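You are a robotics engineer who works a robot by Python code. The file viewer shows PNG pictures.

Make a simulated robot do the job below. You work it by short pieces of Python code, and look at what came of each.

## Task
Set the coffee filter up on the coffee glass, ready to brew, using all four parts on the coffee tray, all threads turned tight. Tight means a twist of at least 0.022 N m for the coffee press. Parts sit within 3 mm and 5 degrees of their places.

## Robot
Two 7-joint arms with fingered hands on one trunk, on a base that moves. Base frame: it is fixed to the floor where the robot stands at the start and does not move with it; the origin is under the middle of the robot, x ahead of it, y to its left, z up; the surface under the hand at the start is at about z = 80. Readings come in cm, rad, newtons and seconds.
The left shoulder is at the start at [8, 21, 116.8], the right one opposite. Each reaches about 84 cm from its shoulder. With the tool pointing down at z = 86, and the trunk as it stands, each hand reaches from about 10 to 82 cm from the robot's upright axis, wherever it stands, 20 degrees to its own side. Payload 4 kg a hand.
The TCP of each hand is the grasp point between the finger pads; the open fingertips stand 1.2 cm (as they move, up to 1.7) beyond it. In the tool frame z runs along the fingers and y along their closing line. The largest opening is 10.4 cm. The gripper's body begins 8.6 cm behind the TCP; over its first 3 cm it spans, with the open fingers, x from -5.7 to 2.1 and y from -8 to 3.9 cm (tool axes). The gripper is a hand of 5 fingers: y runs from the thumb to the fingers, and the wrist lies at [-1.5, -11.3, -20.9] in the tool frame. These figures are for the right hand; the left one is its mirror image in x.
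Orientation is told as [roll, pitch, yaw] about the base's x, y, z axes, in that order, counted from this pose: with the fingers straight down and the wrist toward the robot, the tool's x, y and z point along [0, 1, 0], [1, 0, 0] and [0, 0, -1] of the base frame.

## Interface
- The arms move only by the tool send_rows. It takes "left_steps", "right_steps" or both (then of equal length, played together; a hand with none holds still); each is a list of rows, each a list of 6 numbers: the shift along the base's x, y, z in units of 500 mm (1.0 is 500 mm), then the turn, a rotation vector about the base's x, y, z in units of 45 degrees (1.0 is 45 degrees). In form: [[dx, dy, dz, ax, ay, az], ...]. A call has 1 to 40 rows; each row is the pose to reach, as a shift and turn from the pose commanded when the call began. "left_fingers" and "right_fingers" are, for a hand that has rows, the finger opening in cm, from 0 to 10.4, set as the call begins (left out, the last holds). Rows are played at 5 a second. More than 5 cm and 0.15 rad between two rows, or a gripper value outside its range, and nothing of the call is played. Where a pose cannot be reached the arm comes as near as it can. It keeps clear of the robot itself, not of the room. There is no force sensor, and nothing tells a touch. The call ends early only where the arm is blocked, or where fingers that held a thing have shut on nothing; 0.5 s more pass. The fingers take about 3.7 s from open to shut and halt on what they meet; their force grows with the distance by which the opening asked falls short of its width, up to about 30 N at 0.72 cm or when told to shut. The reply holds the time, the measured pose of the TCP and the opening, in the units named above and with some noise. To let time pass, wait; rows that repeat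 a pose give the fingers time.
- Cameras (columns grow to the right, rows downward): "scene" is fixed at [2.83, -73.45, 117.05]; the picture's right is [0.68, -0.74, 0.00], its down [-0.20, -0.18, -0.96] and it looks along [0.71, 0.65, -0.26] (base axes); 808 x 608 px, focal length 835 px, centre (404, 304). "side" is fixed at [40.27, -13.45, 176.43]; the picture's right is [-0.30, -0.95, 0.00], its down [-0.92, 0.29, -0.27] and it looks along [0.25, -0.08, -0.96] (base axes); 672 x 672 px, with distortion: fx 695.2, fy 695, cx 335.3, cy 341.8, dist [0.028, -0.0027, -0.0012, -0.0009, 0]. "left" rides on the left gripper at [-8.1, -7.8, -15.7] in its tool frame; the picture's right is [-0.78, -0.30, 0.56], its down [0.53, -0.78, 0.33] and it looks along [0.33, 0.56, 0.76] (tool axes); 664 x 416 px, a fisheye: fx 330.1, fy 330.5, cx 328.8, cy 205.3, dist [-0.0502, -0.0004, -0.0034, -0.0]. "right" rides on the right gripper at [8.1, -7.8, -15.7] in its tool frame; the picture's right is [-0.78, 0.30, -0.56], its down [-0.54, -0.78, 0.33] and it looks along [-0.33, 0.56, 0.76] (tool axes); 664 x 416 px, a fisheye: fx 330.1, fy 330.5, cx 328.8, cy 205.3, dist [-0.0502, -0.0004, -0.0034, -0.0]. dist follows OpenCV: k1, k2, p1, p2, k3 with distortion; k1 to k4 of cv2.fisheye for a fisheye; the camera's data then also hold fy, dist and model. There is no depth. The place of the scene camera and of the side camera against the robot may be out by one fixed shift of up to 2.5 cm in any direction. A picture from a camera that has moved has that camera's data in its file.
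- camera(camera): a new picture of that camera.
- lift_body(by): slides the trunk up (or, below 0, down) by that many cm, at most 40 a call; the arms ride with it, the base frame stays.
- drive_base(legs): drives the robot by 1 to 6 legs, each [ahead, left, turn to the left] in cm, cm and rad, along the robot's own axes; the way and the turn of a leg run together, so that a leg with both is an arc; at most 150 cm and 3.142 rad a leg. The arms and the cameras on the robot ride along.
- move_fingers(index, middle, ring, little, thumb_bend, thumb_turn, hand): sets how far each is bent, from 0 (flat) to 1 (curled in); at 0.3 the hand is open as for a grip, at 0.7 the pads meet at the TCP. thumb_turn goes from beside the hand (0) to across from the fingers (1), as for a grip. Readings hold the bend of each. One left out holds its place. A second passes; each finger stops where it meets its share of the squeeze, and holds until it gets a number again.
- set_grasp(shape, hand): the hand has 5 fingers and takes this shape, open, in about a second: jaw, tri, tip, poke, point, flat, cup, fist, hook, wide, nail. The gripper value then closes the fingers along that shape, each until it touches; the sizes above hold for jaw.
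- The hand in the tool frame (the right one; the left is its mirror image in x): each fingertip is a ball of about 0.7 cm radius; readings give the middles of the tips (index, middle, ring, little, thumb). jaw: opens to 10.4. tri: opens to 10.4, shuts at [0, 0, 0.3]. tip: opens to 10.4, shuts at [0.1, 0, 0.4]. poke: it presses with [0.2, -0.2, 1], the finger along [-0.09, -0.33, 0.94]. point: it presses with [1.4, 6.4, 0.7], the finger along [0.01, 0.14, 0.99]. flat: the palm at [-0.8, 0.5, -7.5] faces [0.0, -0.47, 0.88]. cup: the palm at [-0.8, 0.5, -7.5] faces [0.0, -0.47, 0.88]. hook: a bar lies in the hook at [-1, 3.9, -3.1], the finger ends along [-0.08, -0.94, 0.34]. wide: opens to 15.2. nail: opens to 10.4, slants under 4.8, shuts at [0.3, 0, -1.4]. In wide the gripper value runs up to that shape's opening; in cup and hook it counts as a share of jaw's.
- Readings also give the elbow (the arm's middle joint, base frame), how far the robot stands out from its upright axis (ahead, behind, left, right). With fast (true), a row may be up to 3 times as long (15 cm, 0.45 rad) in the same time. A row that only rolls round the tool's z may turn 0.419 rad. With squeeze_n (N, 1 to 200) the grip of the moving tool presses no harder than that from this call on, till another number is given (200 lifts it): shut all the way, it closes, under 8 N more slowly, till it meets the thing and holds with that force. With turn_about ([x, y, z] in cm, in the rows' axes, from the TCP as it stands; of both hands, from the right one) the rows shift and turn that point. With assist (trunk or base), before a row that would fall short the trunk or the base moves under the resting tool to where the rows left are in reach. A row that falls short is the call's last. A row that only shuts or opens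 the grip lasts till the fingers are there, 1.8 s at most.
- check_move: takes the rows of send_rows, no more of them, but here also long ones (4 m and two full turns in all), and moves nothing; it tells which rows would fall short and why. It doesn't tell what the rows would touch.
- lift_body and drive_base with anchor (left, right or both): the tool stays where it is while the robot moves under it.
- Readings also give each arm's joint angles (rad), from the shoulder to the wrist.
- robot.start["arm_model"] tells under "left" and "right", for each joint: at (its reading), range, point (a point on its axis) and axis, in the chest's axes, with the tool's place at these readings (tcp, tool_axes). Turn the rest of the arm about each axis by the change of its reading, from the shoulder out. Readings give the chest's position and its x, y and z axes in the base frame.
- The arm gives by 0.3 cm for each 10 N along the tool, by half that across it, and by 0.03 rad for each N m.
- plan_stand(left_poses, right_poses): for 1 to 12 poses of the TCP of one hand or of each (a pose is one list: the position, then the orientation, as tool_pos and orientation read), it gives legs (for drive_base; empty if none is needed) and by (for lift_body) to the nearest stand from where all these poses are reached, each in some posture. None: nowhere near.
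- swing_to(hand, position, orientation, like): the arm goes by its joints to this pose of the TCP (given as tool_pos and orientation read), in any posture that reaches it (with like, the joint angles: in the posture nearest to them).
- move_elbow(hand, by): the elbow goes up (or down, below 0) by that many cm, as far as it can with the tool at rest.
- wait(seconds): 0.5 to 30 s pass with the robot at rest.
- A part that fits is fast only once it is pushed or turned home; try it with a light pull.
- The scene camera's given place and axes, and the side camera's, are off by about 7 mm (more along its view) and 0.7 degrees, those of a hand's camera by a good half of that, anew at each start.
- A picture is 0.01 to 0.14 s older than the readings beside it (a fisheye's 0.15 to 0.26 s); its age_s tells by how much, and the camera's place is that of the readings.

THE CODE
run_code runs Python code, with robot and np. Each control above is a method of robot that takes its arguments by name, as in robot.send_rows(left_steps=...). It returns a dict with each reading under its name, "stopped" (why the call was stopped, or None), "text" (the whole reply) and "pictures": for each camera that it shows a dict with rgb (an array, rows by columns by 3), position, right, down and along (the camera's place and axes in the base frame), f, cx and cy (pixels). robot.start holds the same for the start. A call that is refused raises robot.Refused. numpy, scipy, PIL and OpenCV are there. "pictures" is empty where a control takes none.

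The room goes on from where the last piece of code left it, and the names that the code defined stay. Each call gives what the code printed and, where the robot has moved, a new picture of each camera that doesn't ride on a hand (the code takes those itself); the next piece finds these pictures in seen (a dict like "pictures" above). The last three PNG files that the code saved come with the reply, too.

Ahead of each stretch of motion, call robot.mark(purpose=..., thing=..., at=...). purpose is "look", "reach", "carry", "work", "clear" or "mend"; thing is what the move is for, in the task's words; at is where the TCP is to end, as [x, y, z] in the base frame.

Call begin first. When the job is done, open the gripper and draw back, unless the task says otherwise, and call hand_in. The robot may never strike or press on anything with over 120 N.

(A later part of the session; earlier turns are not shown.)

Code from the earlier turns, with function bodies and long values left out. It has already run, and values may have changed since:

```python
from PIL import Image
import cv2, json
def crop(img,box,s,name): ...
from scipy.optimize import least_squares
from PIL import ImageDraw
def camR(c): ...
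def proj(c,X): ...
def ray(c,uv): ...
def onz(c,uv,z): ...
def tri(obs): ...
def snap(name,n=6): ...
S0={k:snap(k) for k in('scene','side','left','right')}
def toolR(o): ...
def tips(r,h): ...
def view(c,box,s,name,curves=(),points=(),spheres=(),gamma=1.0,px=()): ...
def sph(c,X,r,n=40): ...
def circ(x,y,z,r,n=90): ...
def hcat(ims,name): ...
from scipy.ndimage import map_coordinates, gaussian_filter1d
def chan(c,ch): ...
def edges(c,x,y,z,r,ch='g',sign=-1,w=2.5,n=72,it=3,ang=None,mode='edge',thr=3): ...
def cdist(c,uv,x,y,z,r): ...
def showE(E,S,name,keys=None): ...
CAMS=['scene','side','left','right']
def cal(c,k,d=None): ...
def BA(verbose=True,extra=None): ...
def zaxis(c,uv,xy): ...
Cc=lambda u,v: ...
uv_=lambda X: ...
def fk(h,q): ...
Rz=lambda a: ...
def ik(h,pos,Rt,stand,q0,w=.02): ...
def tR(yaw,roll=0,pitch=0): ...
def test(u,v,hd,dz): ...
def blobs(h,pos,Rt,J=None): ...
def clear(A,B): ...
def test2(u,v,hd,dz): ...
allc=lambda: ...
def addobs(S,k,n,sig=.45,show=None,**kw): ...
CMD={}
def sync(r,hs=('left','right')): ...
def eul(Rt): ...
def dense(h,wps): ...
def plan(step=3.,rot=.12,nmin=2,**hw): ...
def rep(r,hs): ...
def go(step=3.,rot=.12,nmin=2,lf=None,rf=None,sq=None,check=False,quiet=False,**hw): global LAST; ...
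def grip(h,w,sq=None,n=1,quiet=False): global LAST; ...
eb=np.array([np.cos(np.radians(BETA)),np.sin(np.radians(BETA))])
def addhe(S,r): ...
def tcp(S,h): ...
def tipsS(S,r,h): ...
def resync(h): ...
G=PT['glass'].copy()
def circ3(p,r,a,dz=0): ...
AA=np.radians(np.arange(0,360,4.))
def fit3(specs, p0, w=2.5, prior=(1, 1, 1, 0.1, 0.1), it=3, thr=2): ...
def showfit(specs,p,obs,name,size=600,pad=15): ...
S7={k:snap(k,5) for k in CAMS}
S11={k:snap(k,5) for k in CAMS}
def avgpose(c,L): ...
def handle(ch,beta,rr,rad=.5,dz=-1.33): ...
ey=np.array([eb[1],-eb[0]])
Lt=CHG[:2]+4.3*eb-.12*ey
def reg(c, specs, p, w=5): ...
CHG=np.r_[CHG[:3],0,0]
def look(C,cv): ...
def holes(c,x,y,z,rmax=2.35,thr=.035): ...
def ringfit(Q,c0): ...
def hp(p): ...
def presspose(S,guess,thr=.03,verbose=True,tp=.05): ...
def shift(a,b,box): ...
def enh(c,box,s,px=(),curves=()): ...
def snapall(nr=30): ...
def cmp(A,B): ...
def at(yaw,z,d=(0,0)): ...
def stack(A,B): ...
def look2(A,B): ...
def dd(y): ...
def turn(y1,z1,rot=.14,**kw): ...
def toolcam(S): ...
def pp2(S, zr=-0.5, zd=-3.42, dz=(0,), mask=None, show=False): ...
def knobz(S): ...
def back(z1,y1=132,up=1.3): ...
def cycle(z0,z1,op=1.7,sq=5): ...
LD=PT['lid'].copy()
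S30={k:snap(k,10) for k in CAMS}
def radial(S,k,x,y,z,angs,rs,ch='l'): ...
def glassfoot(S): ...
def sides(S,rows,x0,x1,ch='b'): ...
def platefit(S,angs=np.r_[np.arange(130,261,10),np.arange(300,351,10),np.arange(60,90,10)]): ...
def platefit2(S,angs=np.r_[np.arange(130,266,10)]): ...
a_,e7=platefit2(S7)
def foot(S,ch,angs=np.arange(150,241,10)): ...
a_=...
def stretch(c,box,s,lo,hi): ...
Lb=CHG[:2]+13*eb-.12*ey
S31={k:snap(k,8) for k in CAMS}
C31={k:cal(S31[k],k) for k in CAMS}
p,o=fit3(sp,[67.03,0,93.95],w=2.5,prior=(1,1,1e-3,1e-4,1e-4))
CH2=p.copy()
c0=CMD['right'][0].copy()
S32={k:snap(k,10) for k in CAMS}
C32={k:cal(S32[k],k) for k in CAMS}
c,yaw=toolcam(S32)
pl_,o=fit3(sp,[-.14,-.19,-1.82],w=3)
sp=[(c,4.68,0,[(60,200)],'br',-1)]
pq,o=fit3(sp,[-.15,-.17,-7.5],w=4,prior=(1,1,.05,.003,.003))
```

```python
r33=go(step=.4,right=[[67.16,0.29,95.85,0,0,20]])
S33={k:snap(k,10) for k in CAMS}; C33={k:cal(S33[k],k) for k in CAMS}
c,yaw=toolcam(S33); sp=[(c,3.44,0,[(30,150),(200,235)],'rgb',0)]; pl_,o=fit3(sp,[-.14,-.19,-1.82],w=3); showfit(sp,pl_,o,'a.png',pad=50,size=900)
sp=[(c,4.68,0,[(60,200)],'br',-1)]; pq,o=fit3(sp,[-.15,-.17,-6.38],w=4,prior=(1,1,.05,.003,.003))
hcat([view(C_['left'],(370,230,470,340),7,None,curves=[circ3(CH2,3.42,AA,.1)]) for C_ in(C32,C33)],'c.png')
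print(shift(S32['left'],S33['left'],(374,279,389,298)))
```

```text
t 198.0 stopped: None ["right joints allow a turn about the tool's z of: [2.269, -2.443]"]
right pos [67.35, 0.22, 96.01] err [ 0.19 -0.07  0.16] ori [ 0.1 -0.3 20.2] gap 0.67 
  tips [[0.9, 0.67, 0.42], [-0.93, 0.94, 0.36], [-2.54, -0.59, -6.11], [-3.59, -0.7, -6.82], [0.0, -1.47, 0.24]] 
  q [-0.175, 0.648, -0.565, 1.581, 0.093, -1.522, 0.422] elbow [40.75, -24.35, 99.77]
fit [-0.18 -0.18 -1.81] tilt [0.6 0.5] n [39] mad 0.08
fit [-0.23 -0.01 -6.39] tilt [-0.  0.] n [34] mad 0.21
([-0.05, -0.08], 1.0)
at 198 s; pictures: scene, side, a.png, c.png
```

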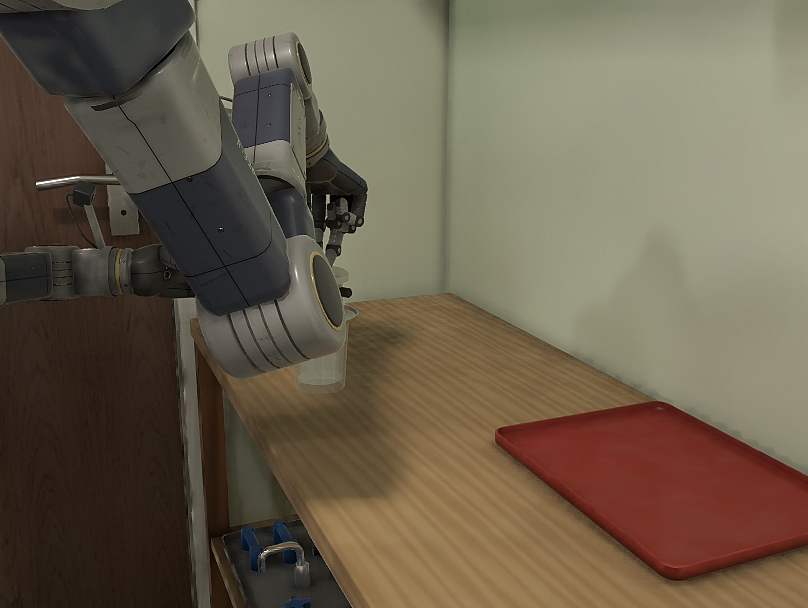

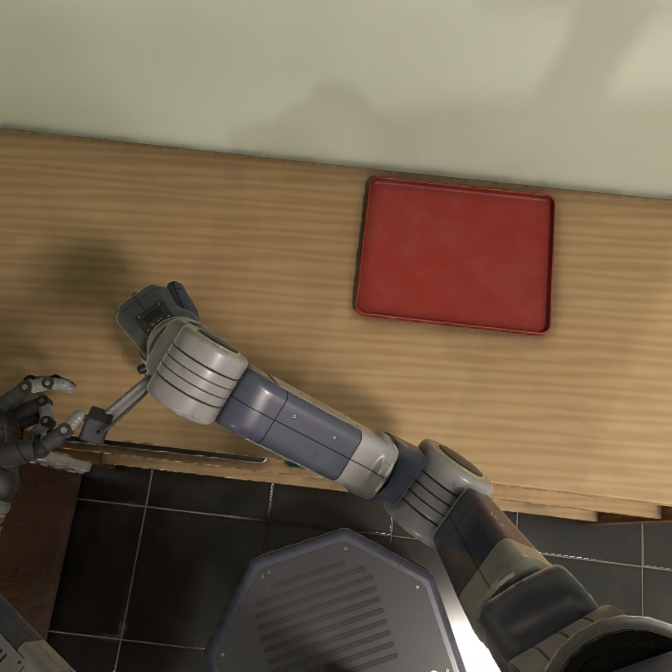

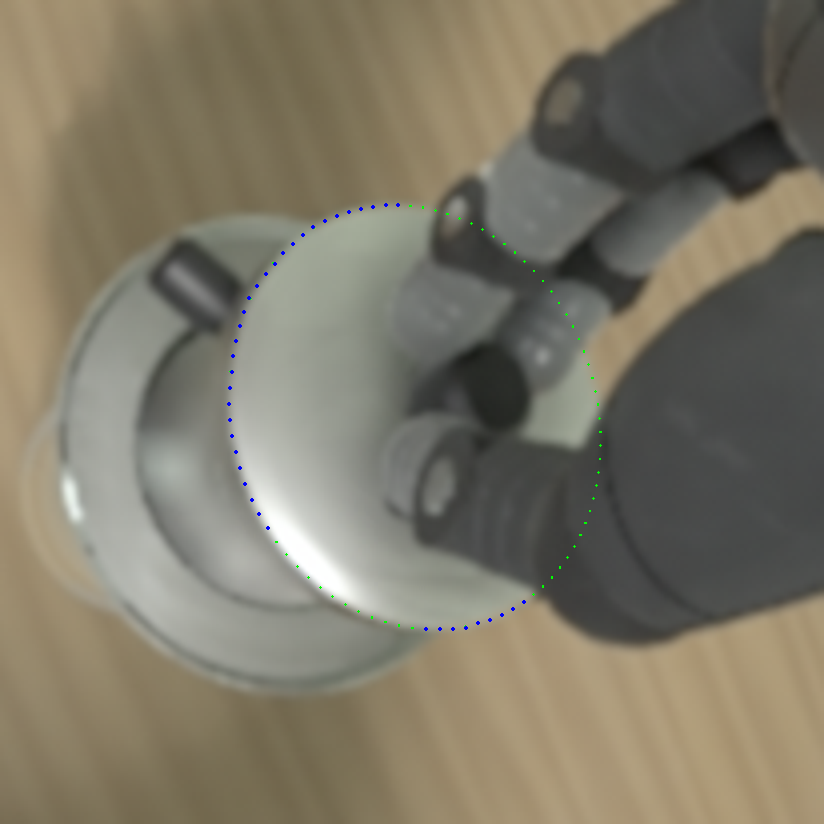

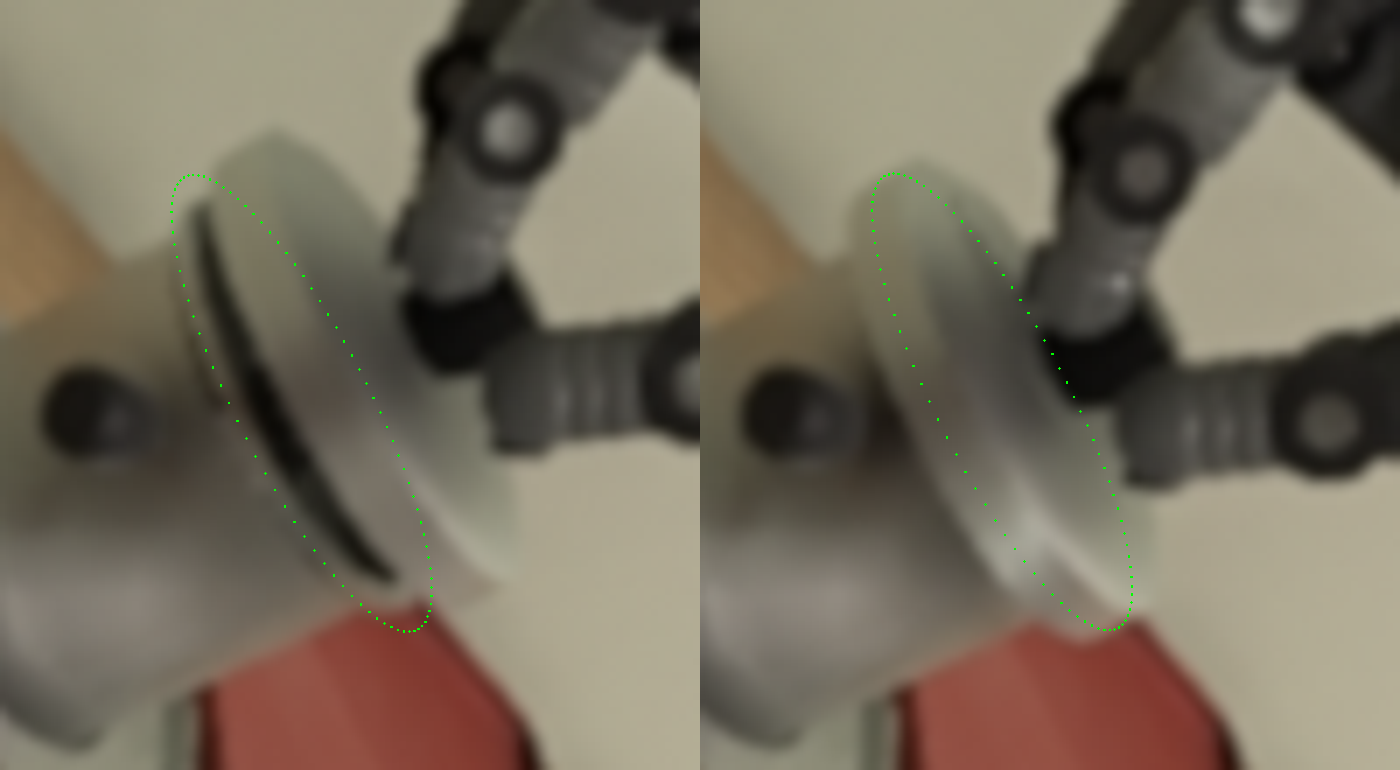

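```python
go(step=.15,right=[[67.12,0.33,95.63,0,0,20]])
Sd={'left':snap('left',10)}
box=(416,268,440,292)
print('lid knob shift 32->33',shift(S33['left'],Sd['left'],box),'handle',shift(S33['left'],Sd['left'],(374,279,389,298)))
robot.mark(purpose='clear',thing='filter lid',at=[60,-24,108])
grip('right',3.4,quiet=True)
Se={'left':snap('left',10)}
print('lid edge',shift(S33['left'],Sd['left'],(405,300,440,326)),shift(Sd['left'],Se['left'],(405,300,440,326)))
r34=go(step=2.8,rf=8,right=[[67.0,0,99.5,0,0,20],[65,-8,105,0,0,20],[62,-24,108,0,0,20]])
S34={k:snap(k,12) for k in CAMS}; C34={k:cal(S34[k],k) for k in CAMS}
sp=[(C34['side'],3.42,0,None,'rgb',0)]
p,o=fit3(sp,[CH2[0],CH2[1],94.15],w=2.5,prior=(1,1,1e-3,1e-4,1e-4)); showfit(sp,p,o,'a.png',pad=25,size=800)
a_,e7=platefit2(S7); e=platefit2(S34)[1]; A_=np.radians(a_); print('plate shift',least_squares(lambda p:p[0]*np.cos(A_)+p[1]*np.sin(A_)-(e-e7),[0,0]).x.round(2))
a_,e0=foot(S0,'b'); e=foot(S34,'b')[1]; A_=np.radians(a_); print('glass shift',least_squares(lambda p:p[0]*np.cos(A_)+p[1]*np.sin(A_)-(e-e0),[0,0],loss='cauchy',f_scale=.03).x.round(2))
cv=[circ3(CH2,3.42,AA,.1),circ3(CH2,3.42,AA,-.6),circ3(CH2,.79,AA,1.9)]
hcat([view(C34['scene'],(270,240,370,400),6,None,curves=cv,gamma=.8),view(C34['left'],(330,230,470,360),7,None,curves=cv)],'b.png')
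```

```text
t 198.7 stopped: None ["right joints allow a turn about the tool's z of: [2.269, -2.443]"]
right pos [67.21, 0.29, 95.86] err [ 0.09 -0.04  0.23] ori [ 0.1 -0.5 20.2] gap 0.74 
  tips [[0.9, 0.67, 0.42], [-0.93, 0.94, 0.36], [-2.49, -0.49, -6.34], [-3.73, -0.61, -6.81], [0.0, -1.47, 0.24]] 
  q [-0.176, 0.644, -0.565, 1.576, 0.089, -1.515, 0.424] elbow [40.78, -24.35, 99.85]
lid knob shift 32->33 ([-0.37, -0.11], 0.99) handle ([-0.19, -0.19], 1.0)
lid edge ([0.24, -0.2], 0.88) ([-8.4, -11.03], 0.53)
t 203.9 stopped: None ["right joints allow a turn about the tool's z of: [2.443, -3.316]"]
right pos [61.96, -23.99, 107.96] err [-0.04  0.01 -0.04] ori [ 0.1 -0.3 20.2] gap 7.82 
  tips [[0.91, 4.67, 0.48], [-0.82, 4.71, 0.42], [-2.5, -0.68, -5.58], [-3.73, -0.81, -6.18], [-0.01, -4.83, 0.37]] 
  q [0.48, 0.749, -0.422, 2.051, 0.599, -2.012, 0.045] elbow [40.91, -35.57, 101.46]
fit [67.28  0.11 94.15] tilt [ 0. -0.] n [90] mad 0.11
plate shift [-0.14 -0.23]
glass shift [-0.09 -0.2 ]
at 204 s; pictures: scene, side, a.png, b.png
```

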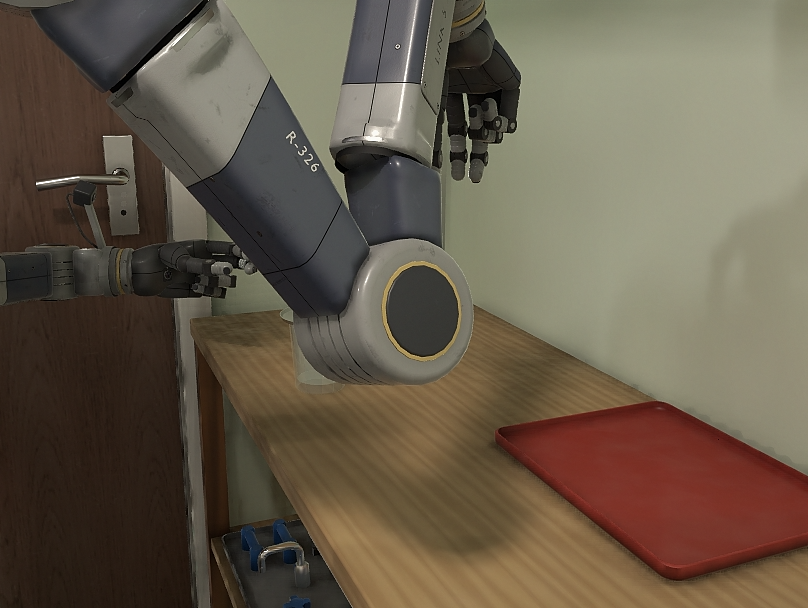

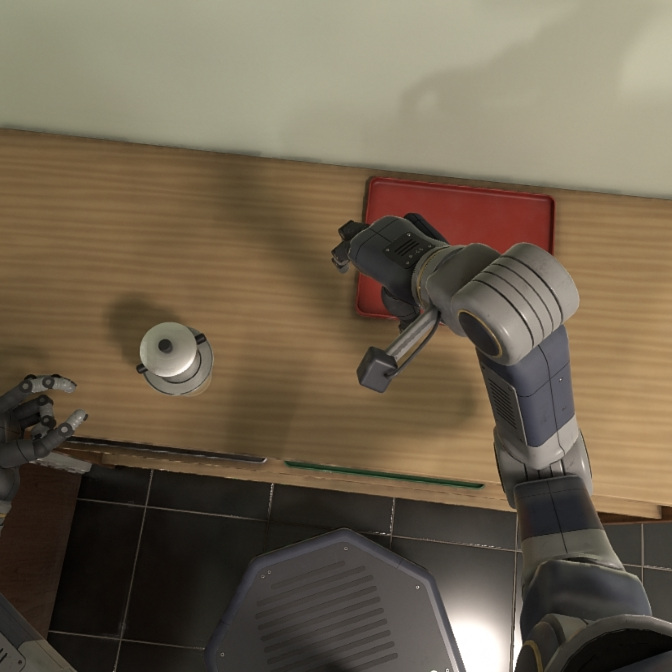

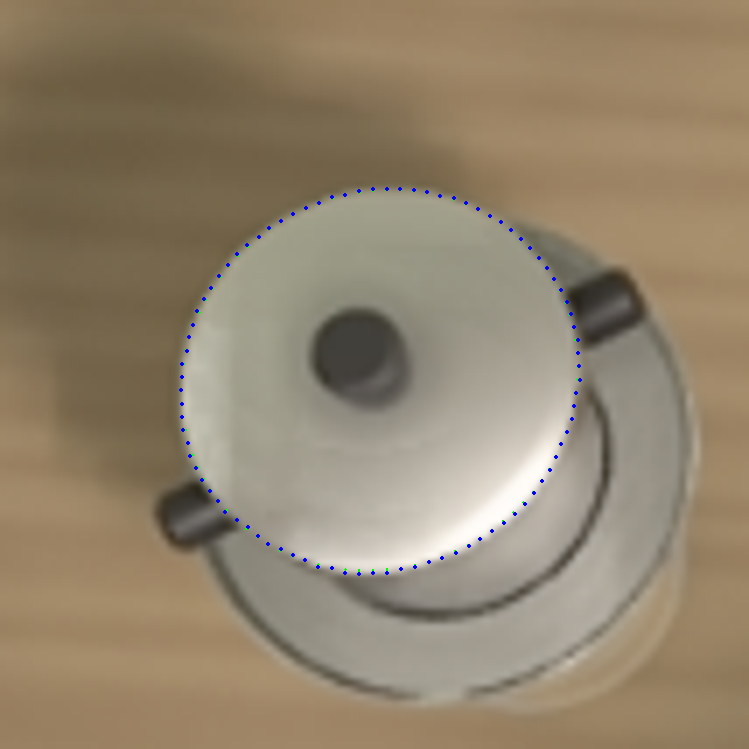

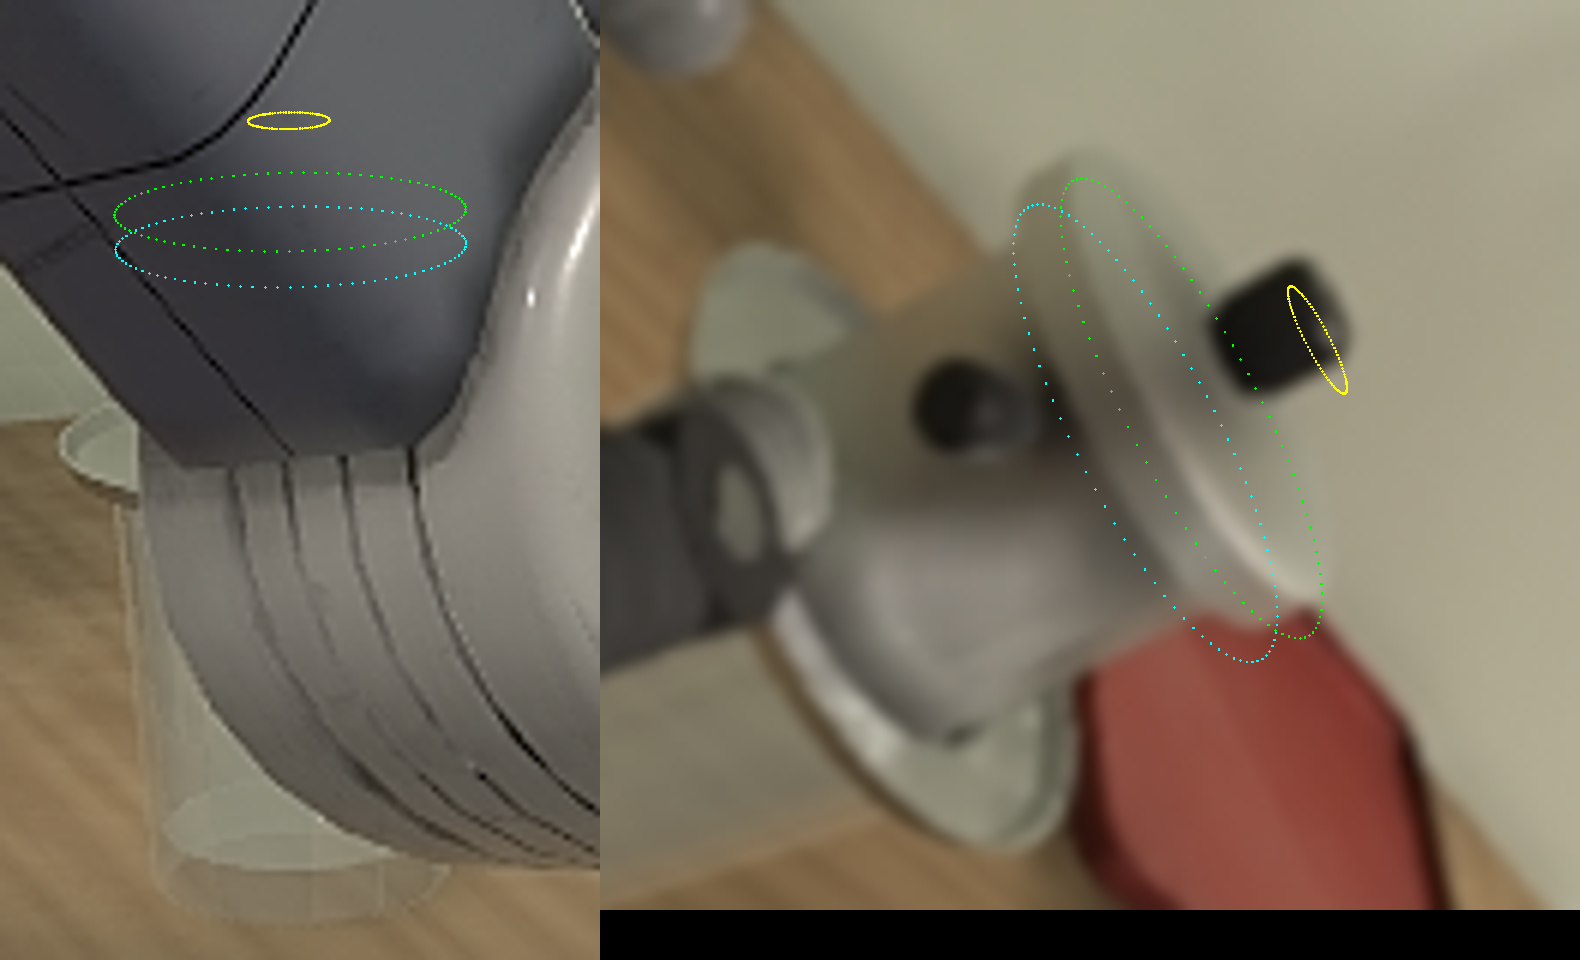

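```python
print('left: handle',shift(S31['left'],S34['left'],(372,279,386,298)),'plate',shift(S31['left'],S34['left'],(340,260,362,280)),'tray',shift(S31['left'],S34['left'],(392,345,425,385)))
print('side: handles',shift(S31['side'],S34['side'],(132,364,141,378)),shift(S31['side'],S34['side'],(199,330,208,343)))
cL=cal(avgpose(S31['left'],[s['left'] for s in(S31,S32,S34)]),'left')
q,o=fit3([(cL,3.1,0,None,'rgb',0)],CH2,w=2.5,prior=(.1,.1,.1,1e-4,1e-4)); cL['position']=cL['position']-(q[:3]-CH2[:3]); cL.pop('raw')
def withimg(c,S): c=dict(c); c['rgb']=S['left']['rgb']; c['rgbf']=S['left']['rgbf']; return c
def lidfit(S,name):
    c4=withimg(cL,S); cs=cal(S['side'],'side')
    sp=[(cs,3.42,0,None,'rgb',0),(c4,3.42,-.7,[(30,200)],'rgb',0),(cs,.79,1.7,[(320,100)],'l',1),(c4,.7,1.83,[(230,10)],'l',1)]
    p,o=fit3(sp,[67.15,0.05,94.25],w=2.5,prior=(1,1,1,.03,.03))
    print('lid - chamber',(p[:3]-CH2[:3]).round(2))
    cv=[circ3(p,3.42,AA),circ3(p,3.42,AA,-.7),circ3(p,.79,AA,1.7),circ3(p,.7,AA,1.83),circ3(CH2,3.07,AA),circ3(CH2,2.78,AA,-2.5)]
    hcat([view(c4,(360,240,450,340),8,None,curves=cv),view(cs,(135,315,210,390),10,None,curves=cv)],name); return p
p=lidfit(S34,'a.png')
hcat([view(withimg(cL,S),(380,245,450,335),7,None,curves=[circ3(CH2,3.07,AA),circ3(CH2,.79,AA,2.0),circ3(CH2,.82,AA,.18)]) for S in(S31,S33,S34)],'b.png')
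U=proj(C34['right'],CH2[:3])[0]; print(U)
view(C34['right'],(0,0,664,416),2,'c.png',curves=[circ3(p,3.42,AA)])
```

```text
left: handle ([-0.5, -0.82], 1.0) plate ([-0.94, -5.77], 0.74) tray ([-0.91, 0.98], 0.7)
side: handles ([-0.69, -0.33], 0.99) ([-1.31, -1.1], 0.99)
fit [67.4  -0.81 93.67] tilt [-0.  0.] n [80] mad 0.36
fit [67.2   0.06 94.43] tilt [-1.7 -0.9] n [90, 39, 36, 24] mad 0.21
lid - chamber [0.18 0.06 0.48]
[144.03274681  87.36749032]
at 204 s; pictures: a.png, b.png, c.png
```

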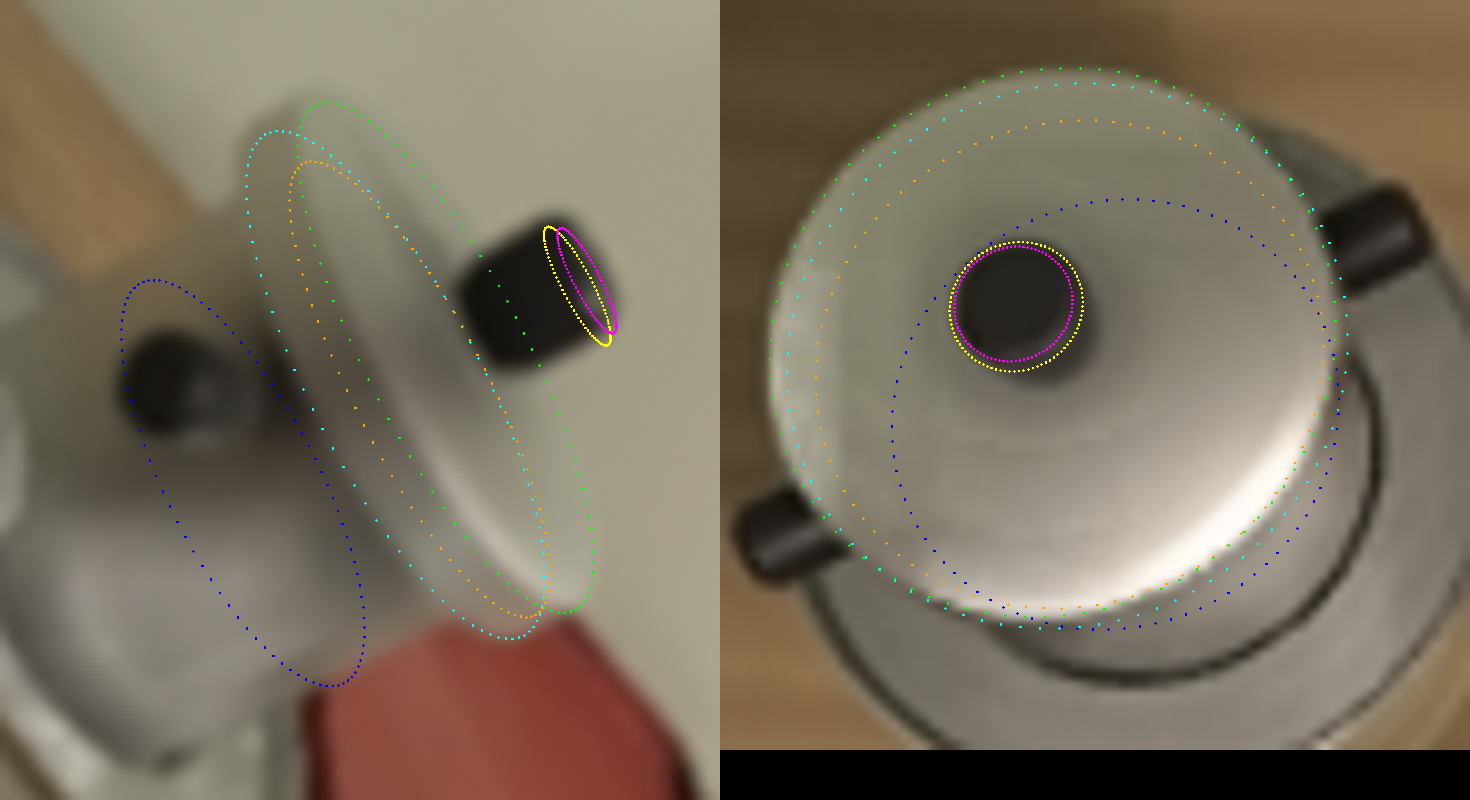

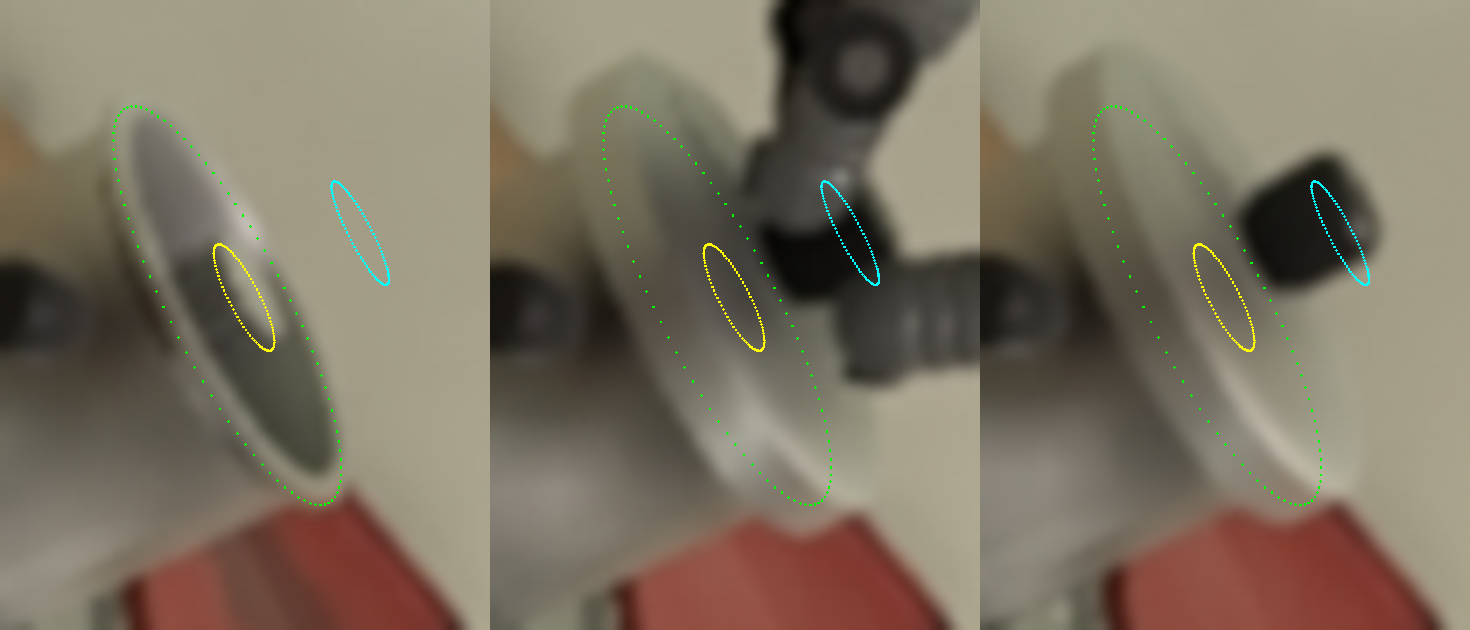

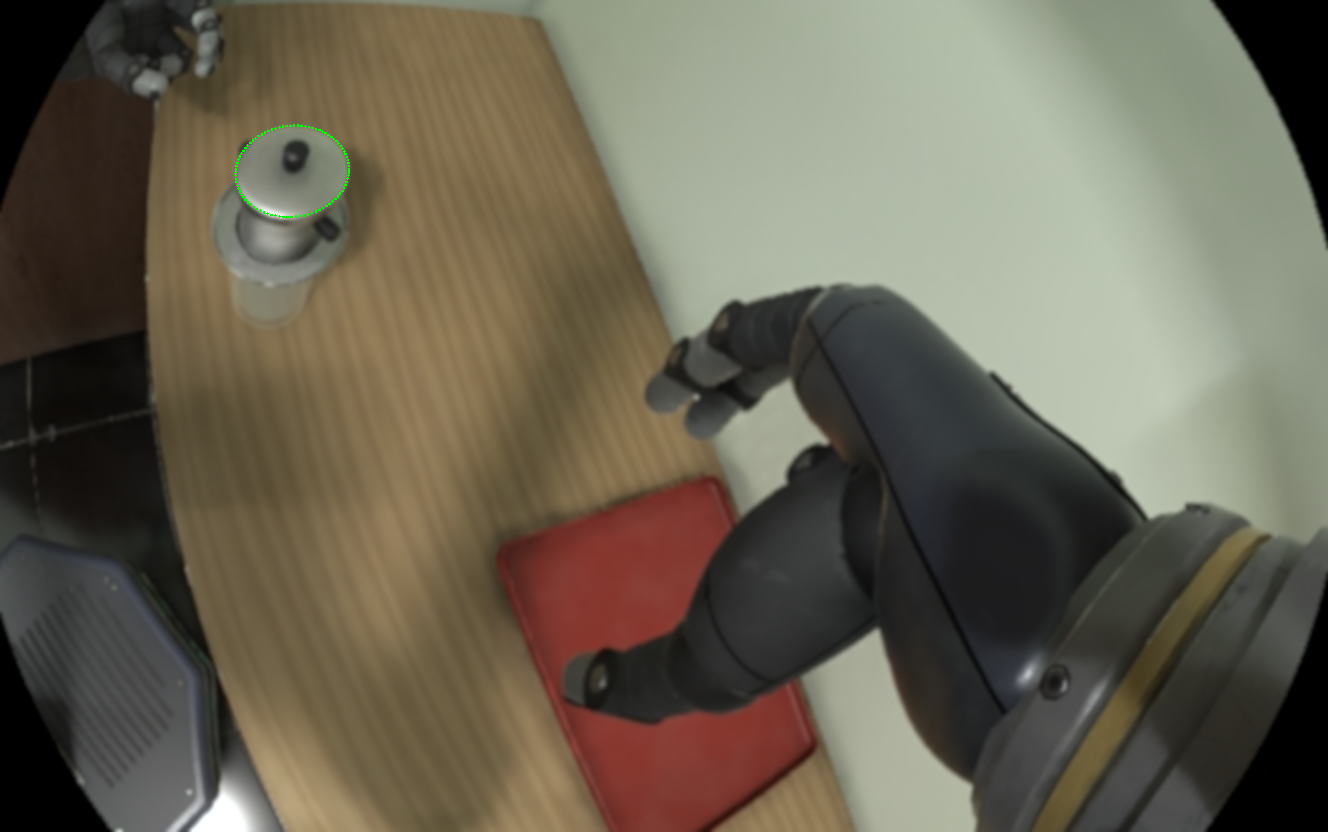

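```python
def prof(c,X0,X1,n=200,ch='l'):
    U=proj(c,np.linspace(X0,X1,n)); return map_coordinates(chan(c,ch),[U[:,1],U[:,0]],order=1)
cc=cL['position']; e=CH2[:2]-cc[:2]; e/=np.linalg.norm(e); n_=np.array([-e[1],e[0],0]); print('lateral axis',n_.round(2))
def rect(S,k='left',c=None):
    c=withimg(cL,S) if c is None else c; e=CH2[:2]-c['position'][:2]; e/=np.linalg.norm(e); n_=np.array([-e[1],e[0],0])
    s=np.arange(-5.5,5.5,.02); z=np.arange(97,86,-.02); Sg,Zg=np.meshgrid(s,z)
    X=np.c_[CH2[0]+Sg.ravel()*n_[0],CH2[1]+Sg.ravel()*n_[1],Zg.ravel()]; U=proj(c,X).astype(np.float32).reshape(len(z),len(s),2)
    im=cv2.remap(c['rgbf'].astype(np.float32),U[...,0],U[...,1],cv2.INTER_CUBIC); return im,s,z
ims=[]
for S in(S31,S32,S33,Sd,Se,S34):
    im,s,z=rect(S); g=np.linalg.norm(gaussian_filter1d(im,4,order=1,axis=1),axis=2); out=[]
    for zz in(92.8,92,91.2):
        i=np.argmin(abs(z-zz)); v=g[i-8:i+8].mean(0); l=(s>-3.15)&(s<-2.4); r_=(s>2.4)&(s<3.2); out.append((round((s[l][v[l].argmax()]+s[r_][v[r_].argmax()])/2,2),round((s[r_][v[r_].argmax()]-s[l][v[l].argmax()])/2,2)))
    print('chamber mid/radius',np.array(out).tolist())
    I=Image.fromarray(((im-20)*1.5).clip(0,255).astype(np.uint8)); d=ImageDraw.Draw(I)
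    for zz in(89.5,93.95,95.95): d.line([0,(97-zz)/.02,550,(97-zz)/.02],fill='lime')
    d.line([275,0,275,550],fill='lime'); ims.append(I)
hcat(ims[:3],'a.png'); hcat(ims[3:],'b.png')
hcat([view(cal(S['side'],'side'),(130,315,220,405),6,None) for S in(S31,S34)]+[view(C34['right'],(95,55,190,170),5,None)],'c.png')
```

```text
lateral axis [0.91 0.42 0.  ]
chamber mid/radius [[0.07, 2.93], [0.06, 2.9], [0.07, 2.91]]
chamber mid/radius [[0.05, 2.93], [0.02, 2.9], [0.05, 2.91]]
chamber mid/radius [[0.05, 2.91], [0.03, 2.89], [0.05, 2.91]]
chamber mid/radius [[0.09, 2.93], [0.03, 2.87], [0.08, 2.9]]
chamber mid/radius [[0.08, 2.92], [0.04, 2.88], [0.07, 2.91]]
chamber mid/radius [[0.25, 2.93], [0.23, 2.91], [0.24, 2.92]]
at 204 s; pictures: a.png, b.png, c.png
```

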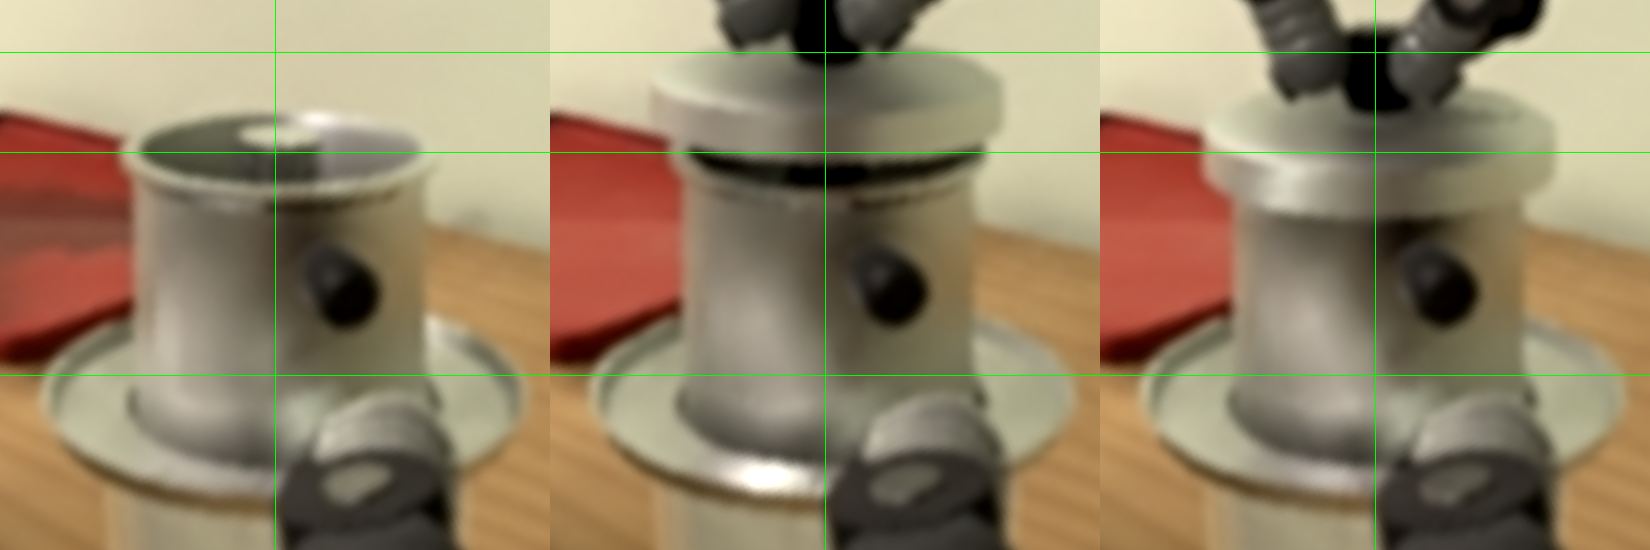

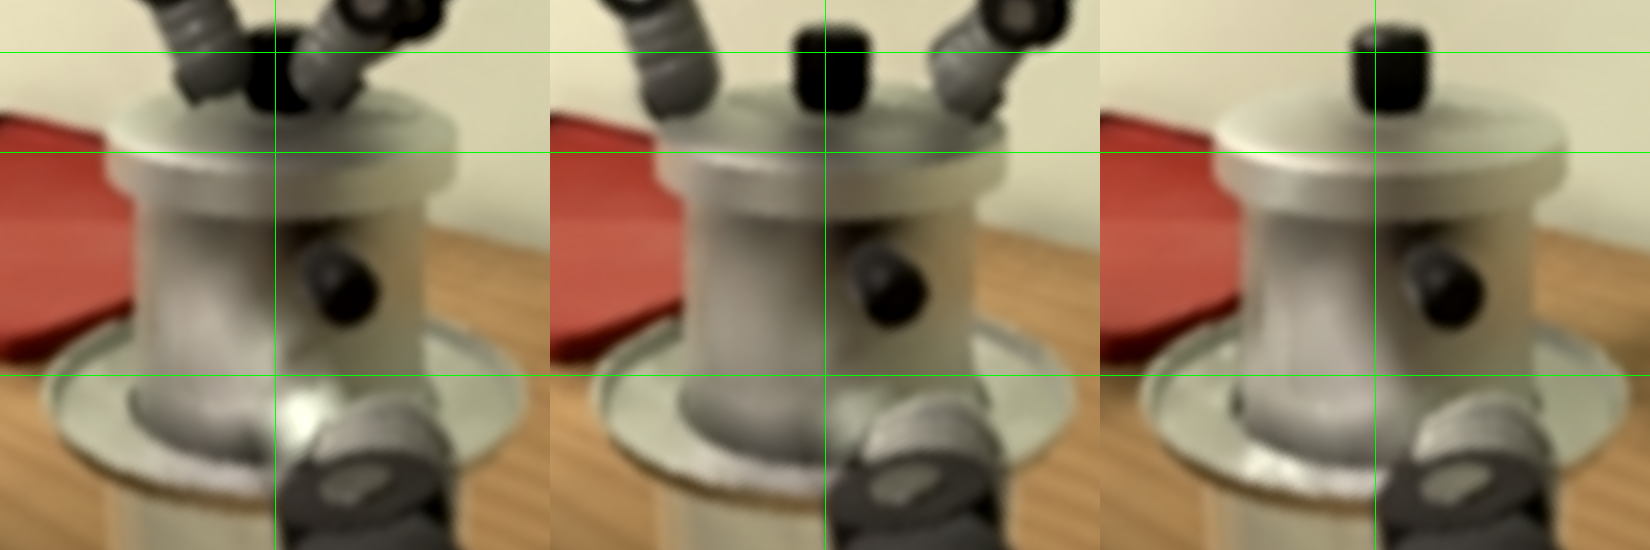

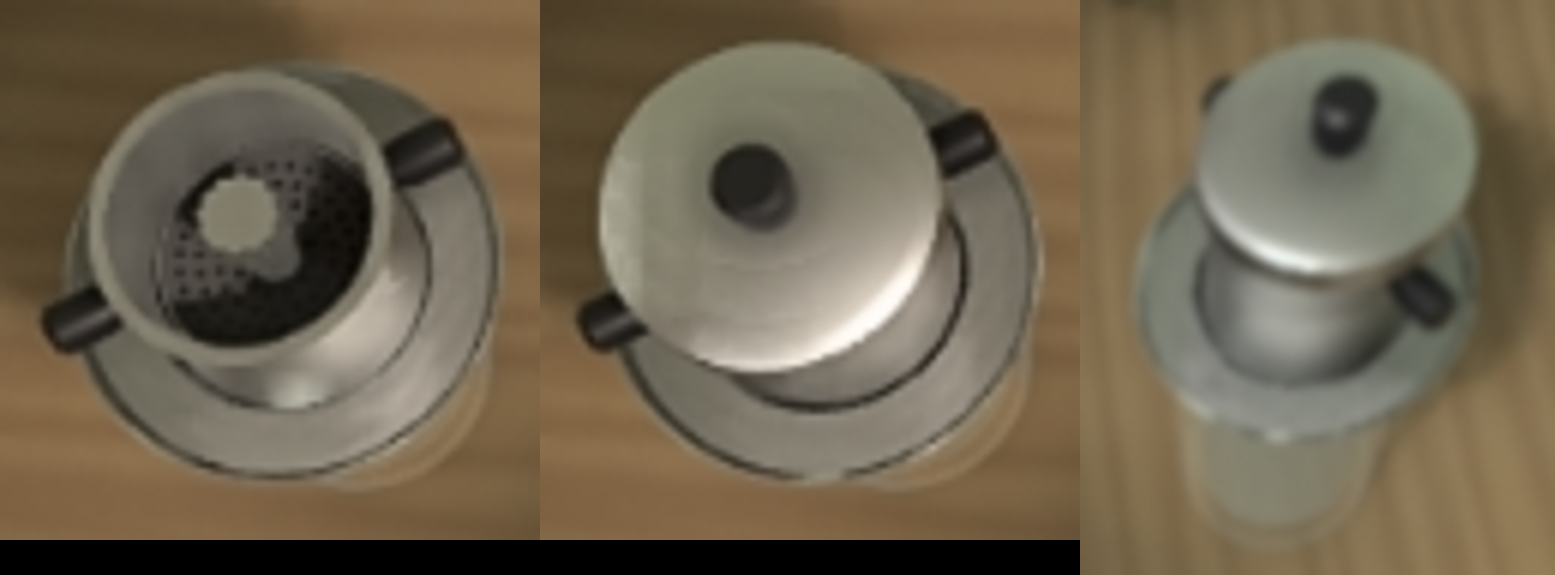

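```python
r=robot.wait(seconds=1.5)
S35={k:snap(k,12) for k in CAMS}
print('left: handle',shift(S34['left'],S35['left'],(372,279,386,298)),'knob',shift(S34['left'],S35['left'],(413,263,440,290)))
print('side: handles',shift(S34['side'],S35['side'],(132,364,141,378)),shift(S34['side'],S35['side'],(199,330,208,343)),'knob',shift(S34['side'],S35['side'],(155,336,176,357)))
a_,e7=platefit2(S7); e=platefit2(S35)[1]; A_=np.radians(a_); print('plate shift',least_squares(lambda p:p[0]*np.cos(A_)+p[1]*np.sin(A_)-(e-e7),[0,0]).x.round(2))
ims=[]
for S in(S34,S35):
    im,s,z=rect(S); I=Image.fromarray(((im-20)*1.5).clip(0,255).astype(np.uint8)); d=ImageDraw.Draw(I); d.line([284,0,284,550],fill='lime'); ims.append(I)
hcat(ims,'a.png'); print(r['left_tool_pos'],r['right_tool_pos'],r['left_finger_gap'],r['right_finger_gap'])
```

```text
left: handle ([0.02, -0.07], 1.0) knob ([0.01, -0.08], 1.0)
side: handles ([-0.01, -0.01], 1.0) ([0.0, 0.0], 1.0) knob ([-0.0, -0.0], 1.0)
plate shift [-0.14 -0.23]
[64.76, 12.83, 93.58] [61.97, -23.98, 107.96] 2.41 7.82
at 205 s; pictures: scene, side, a.png
```

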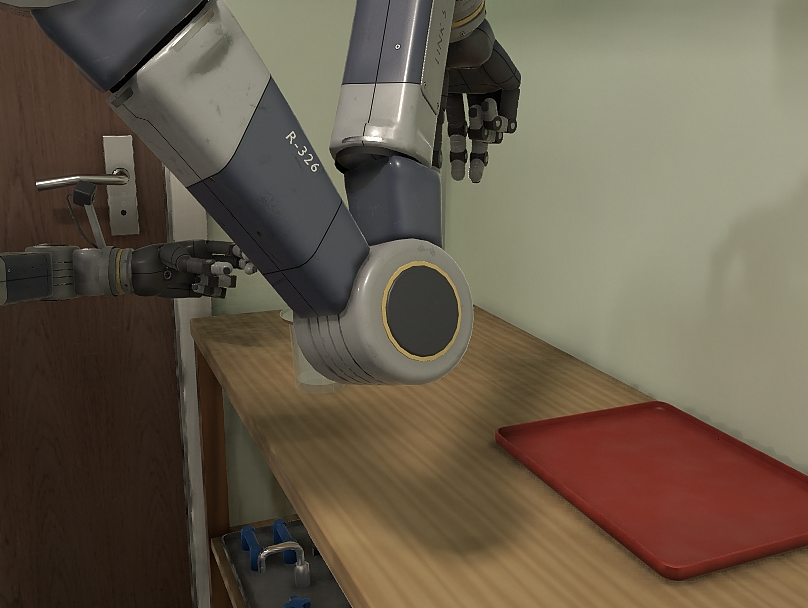

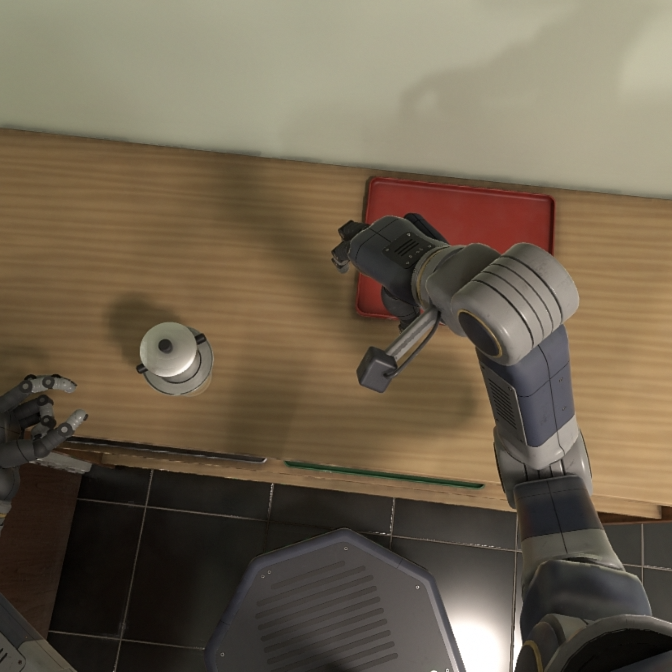

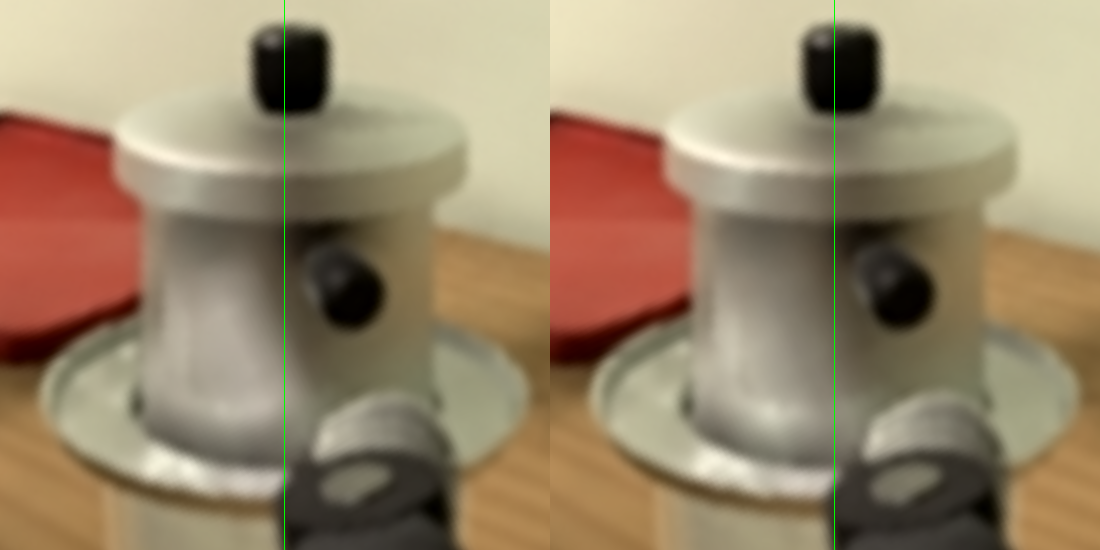

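Request:
hand_in()

```text
Handed in.
```

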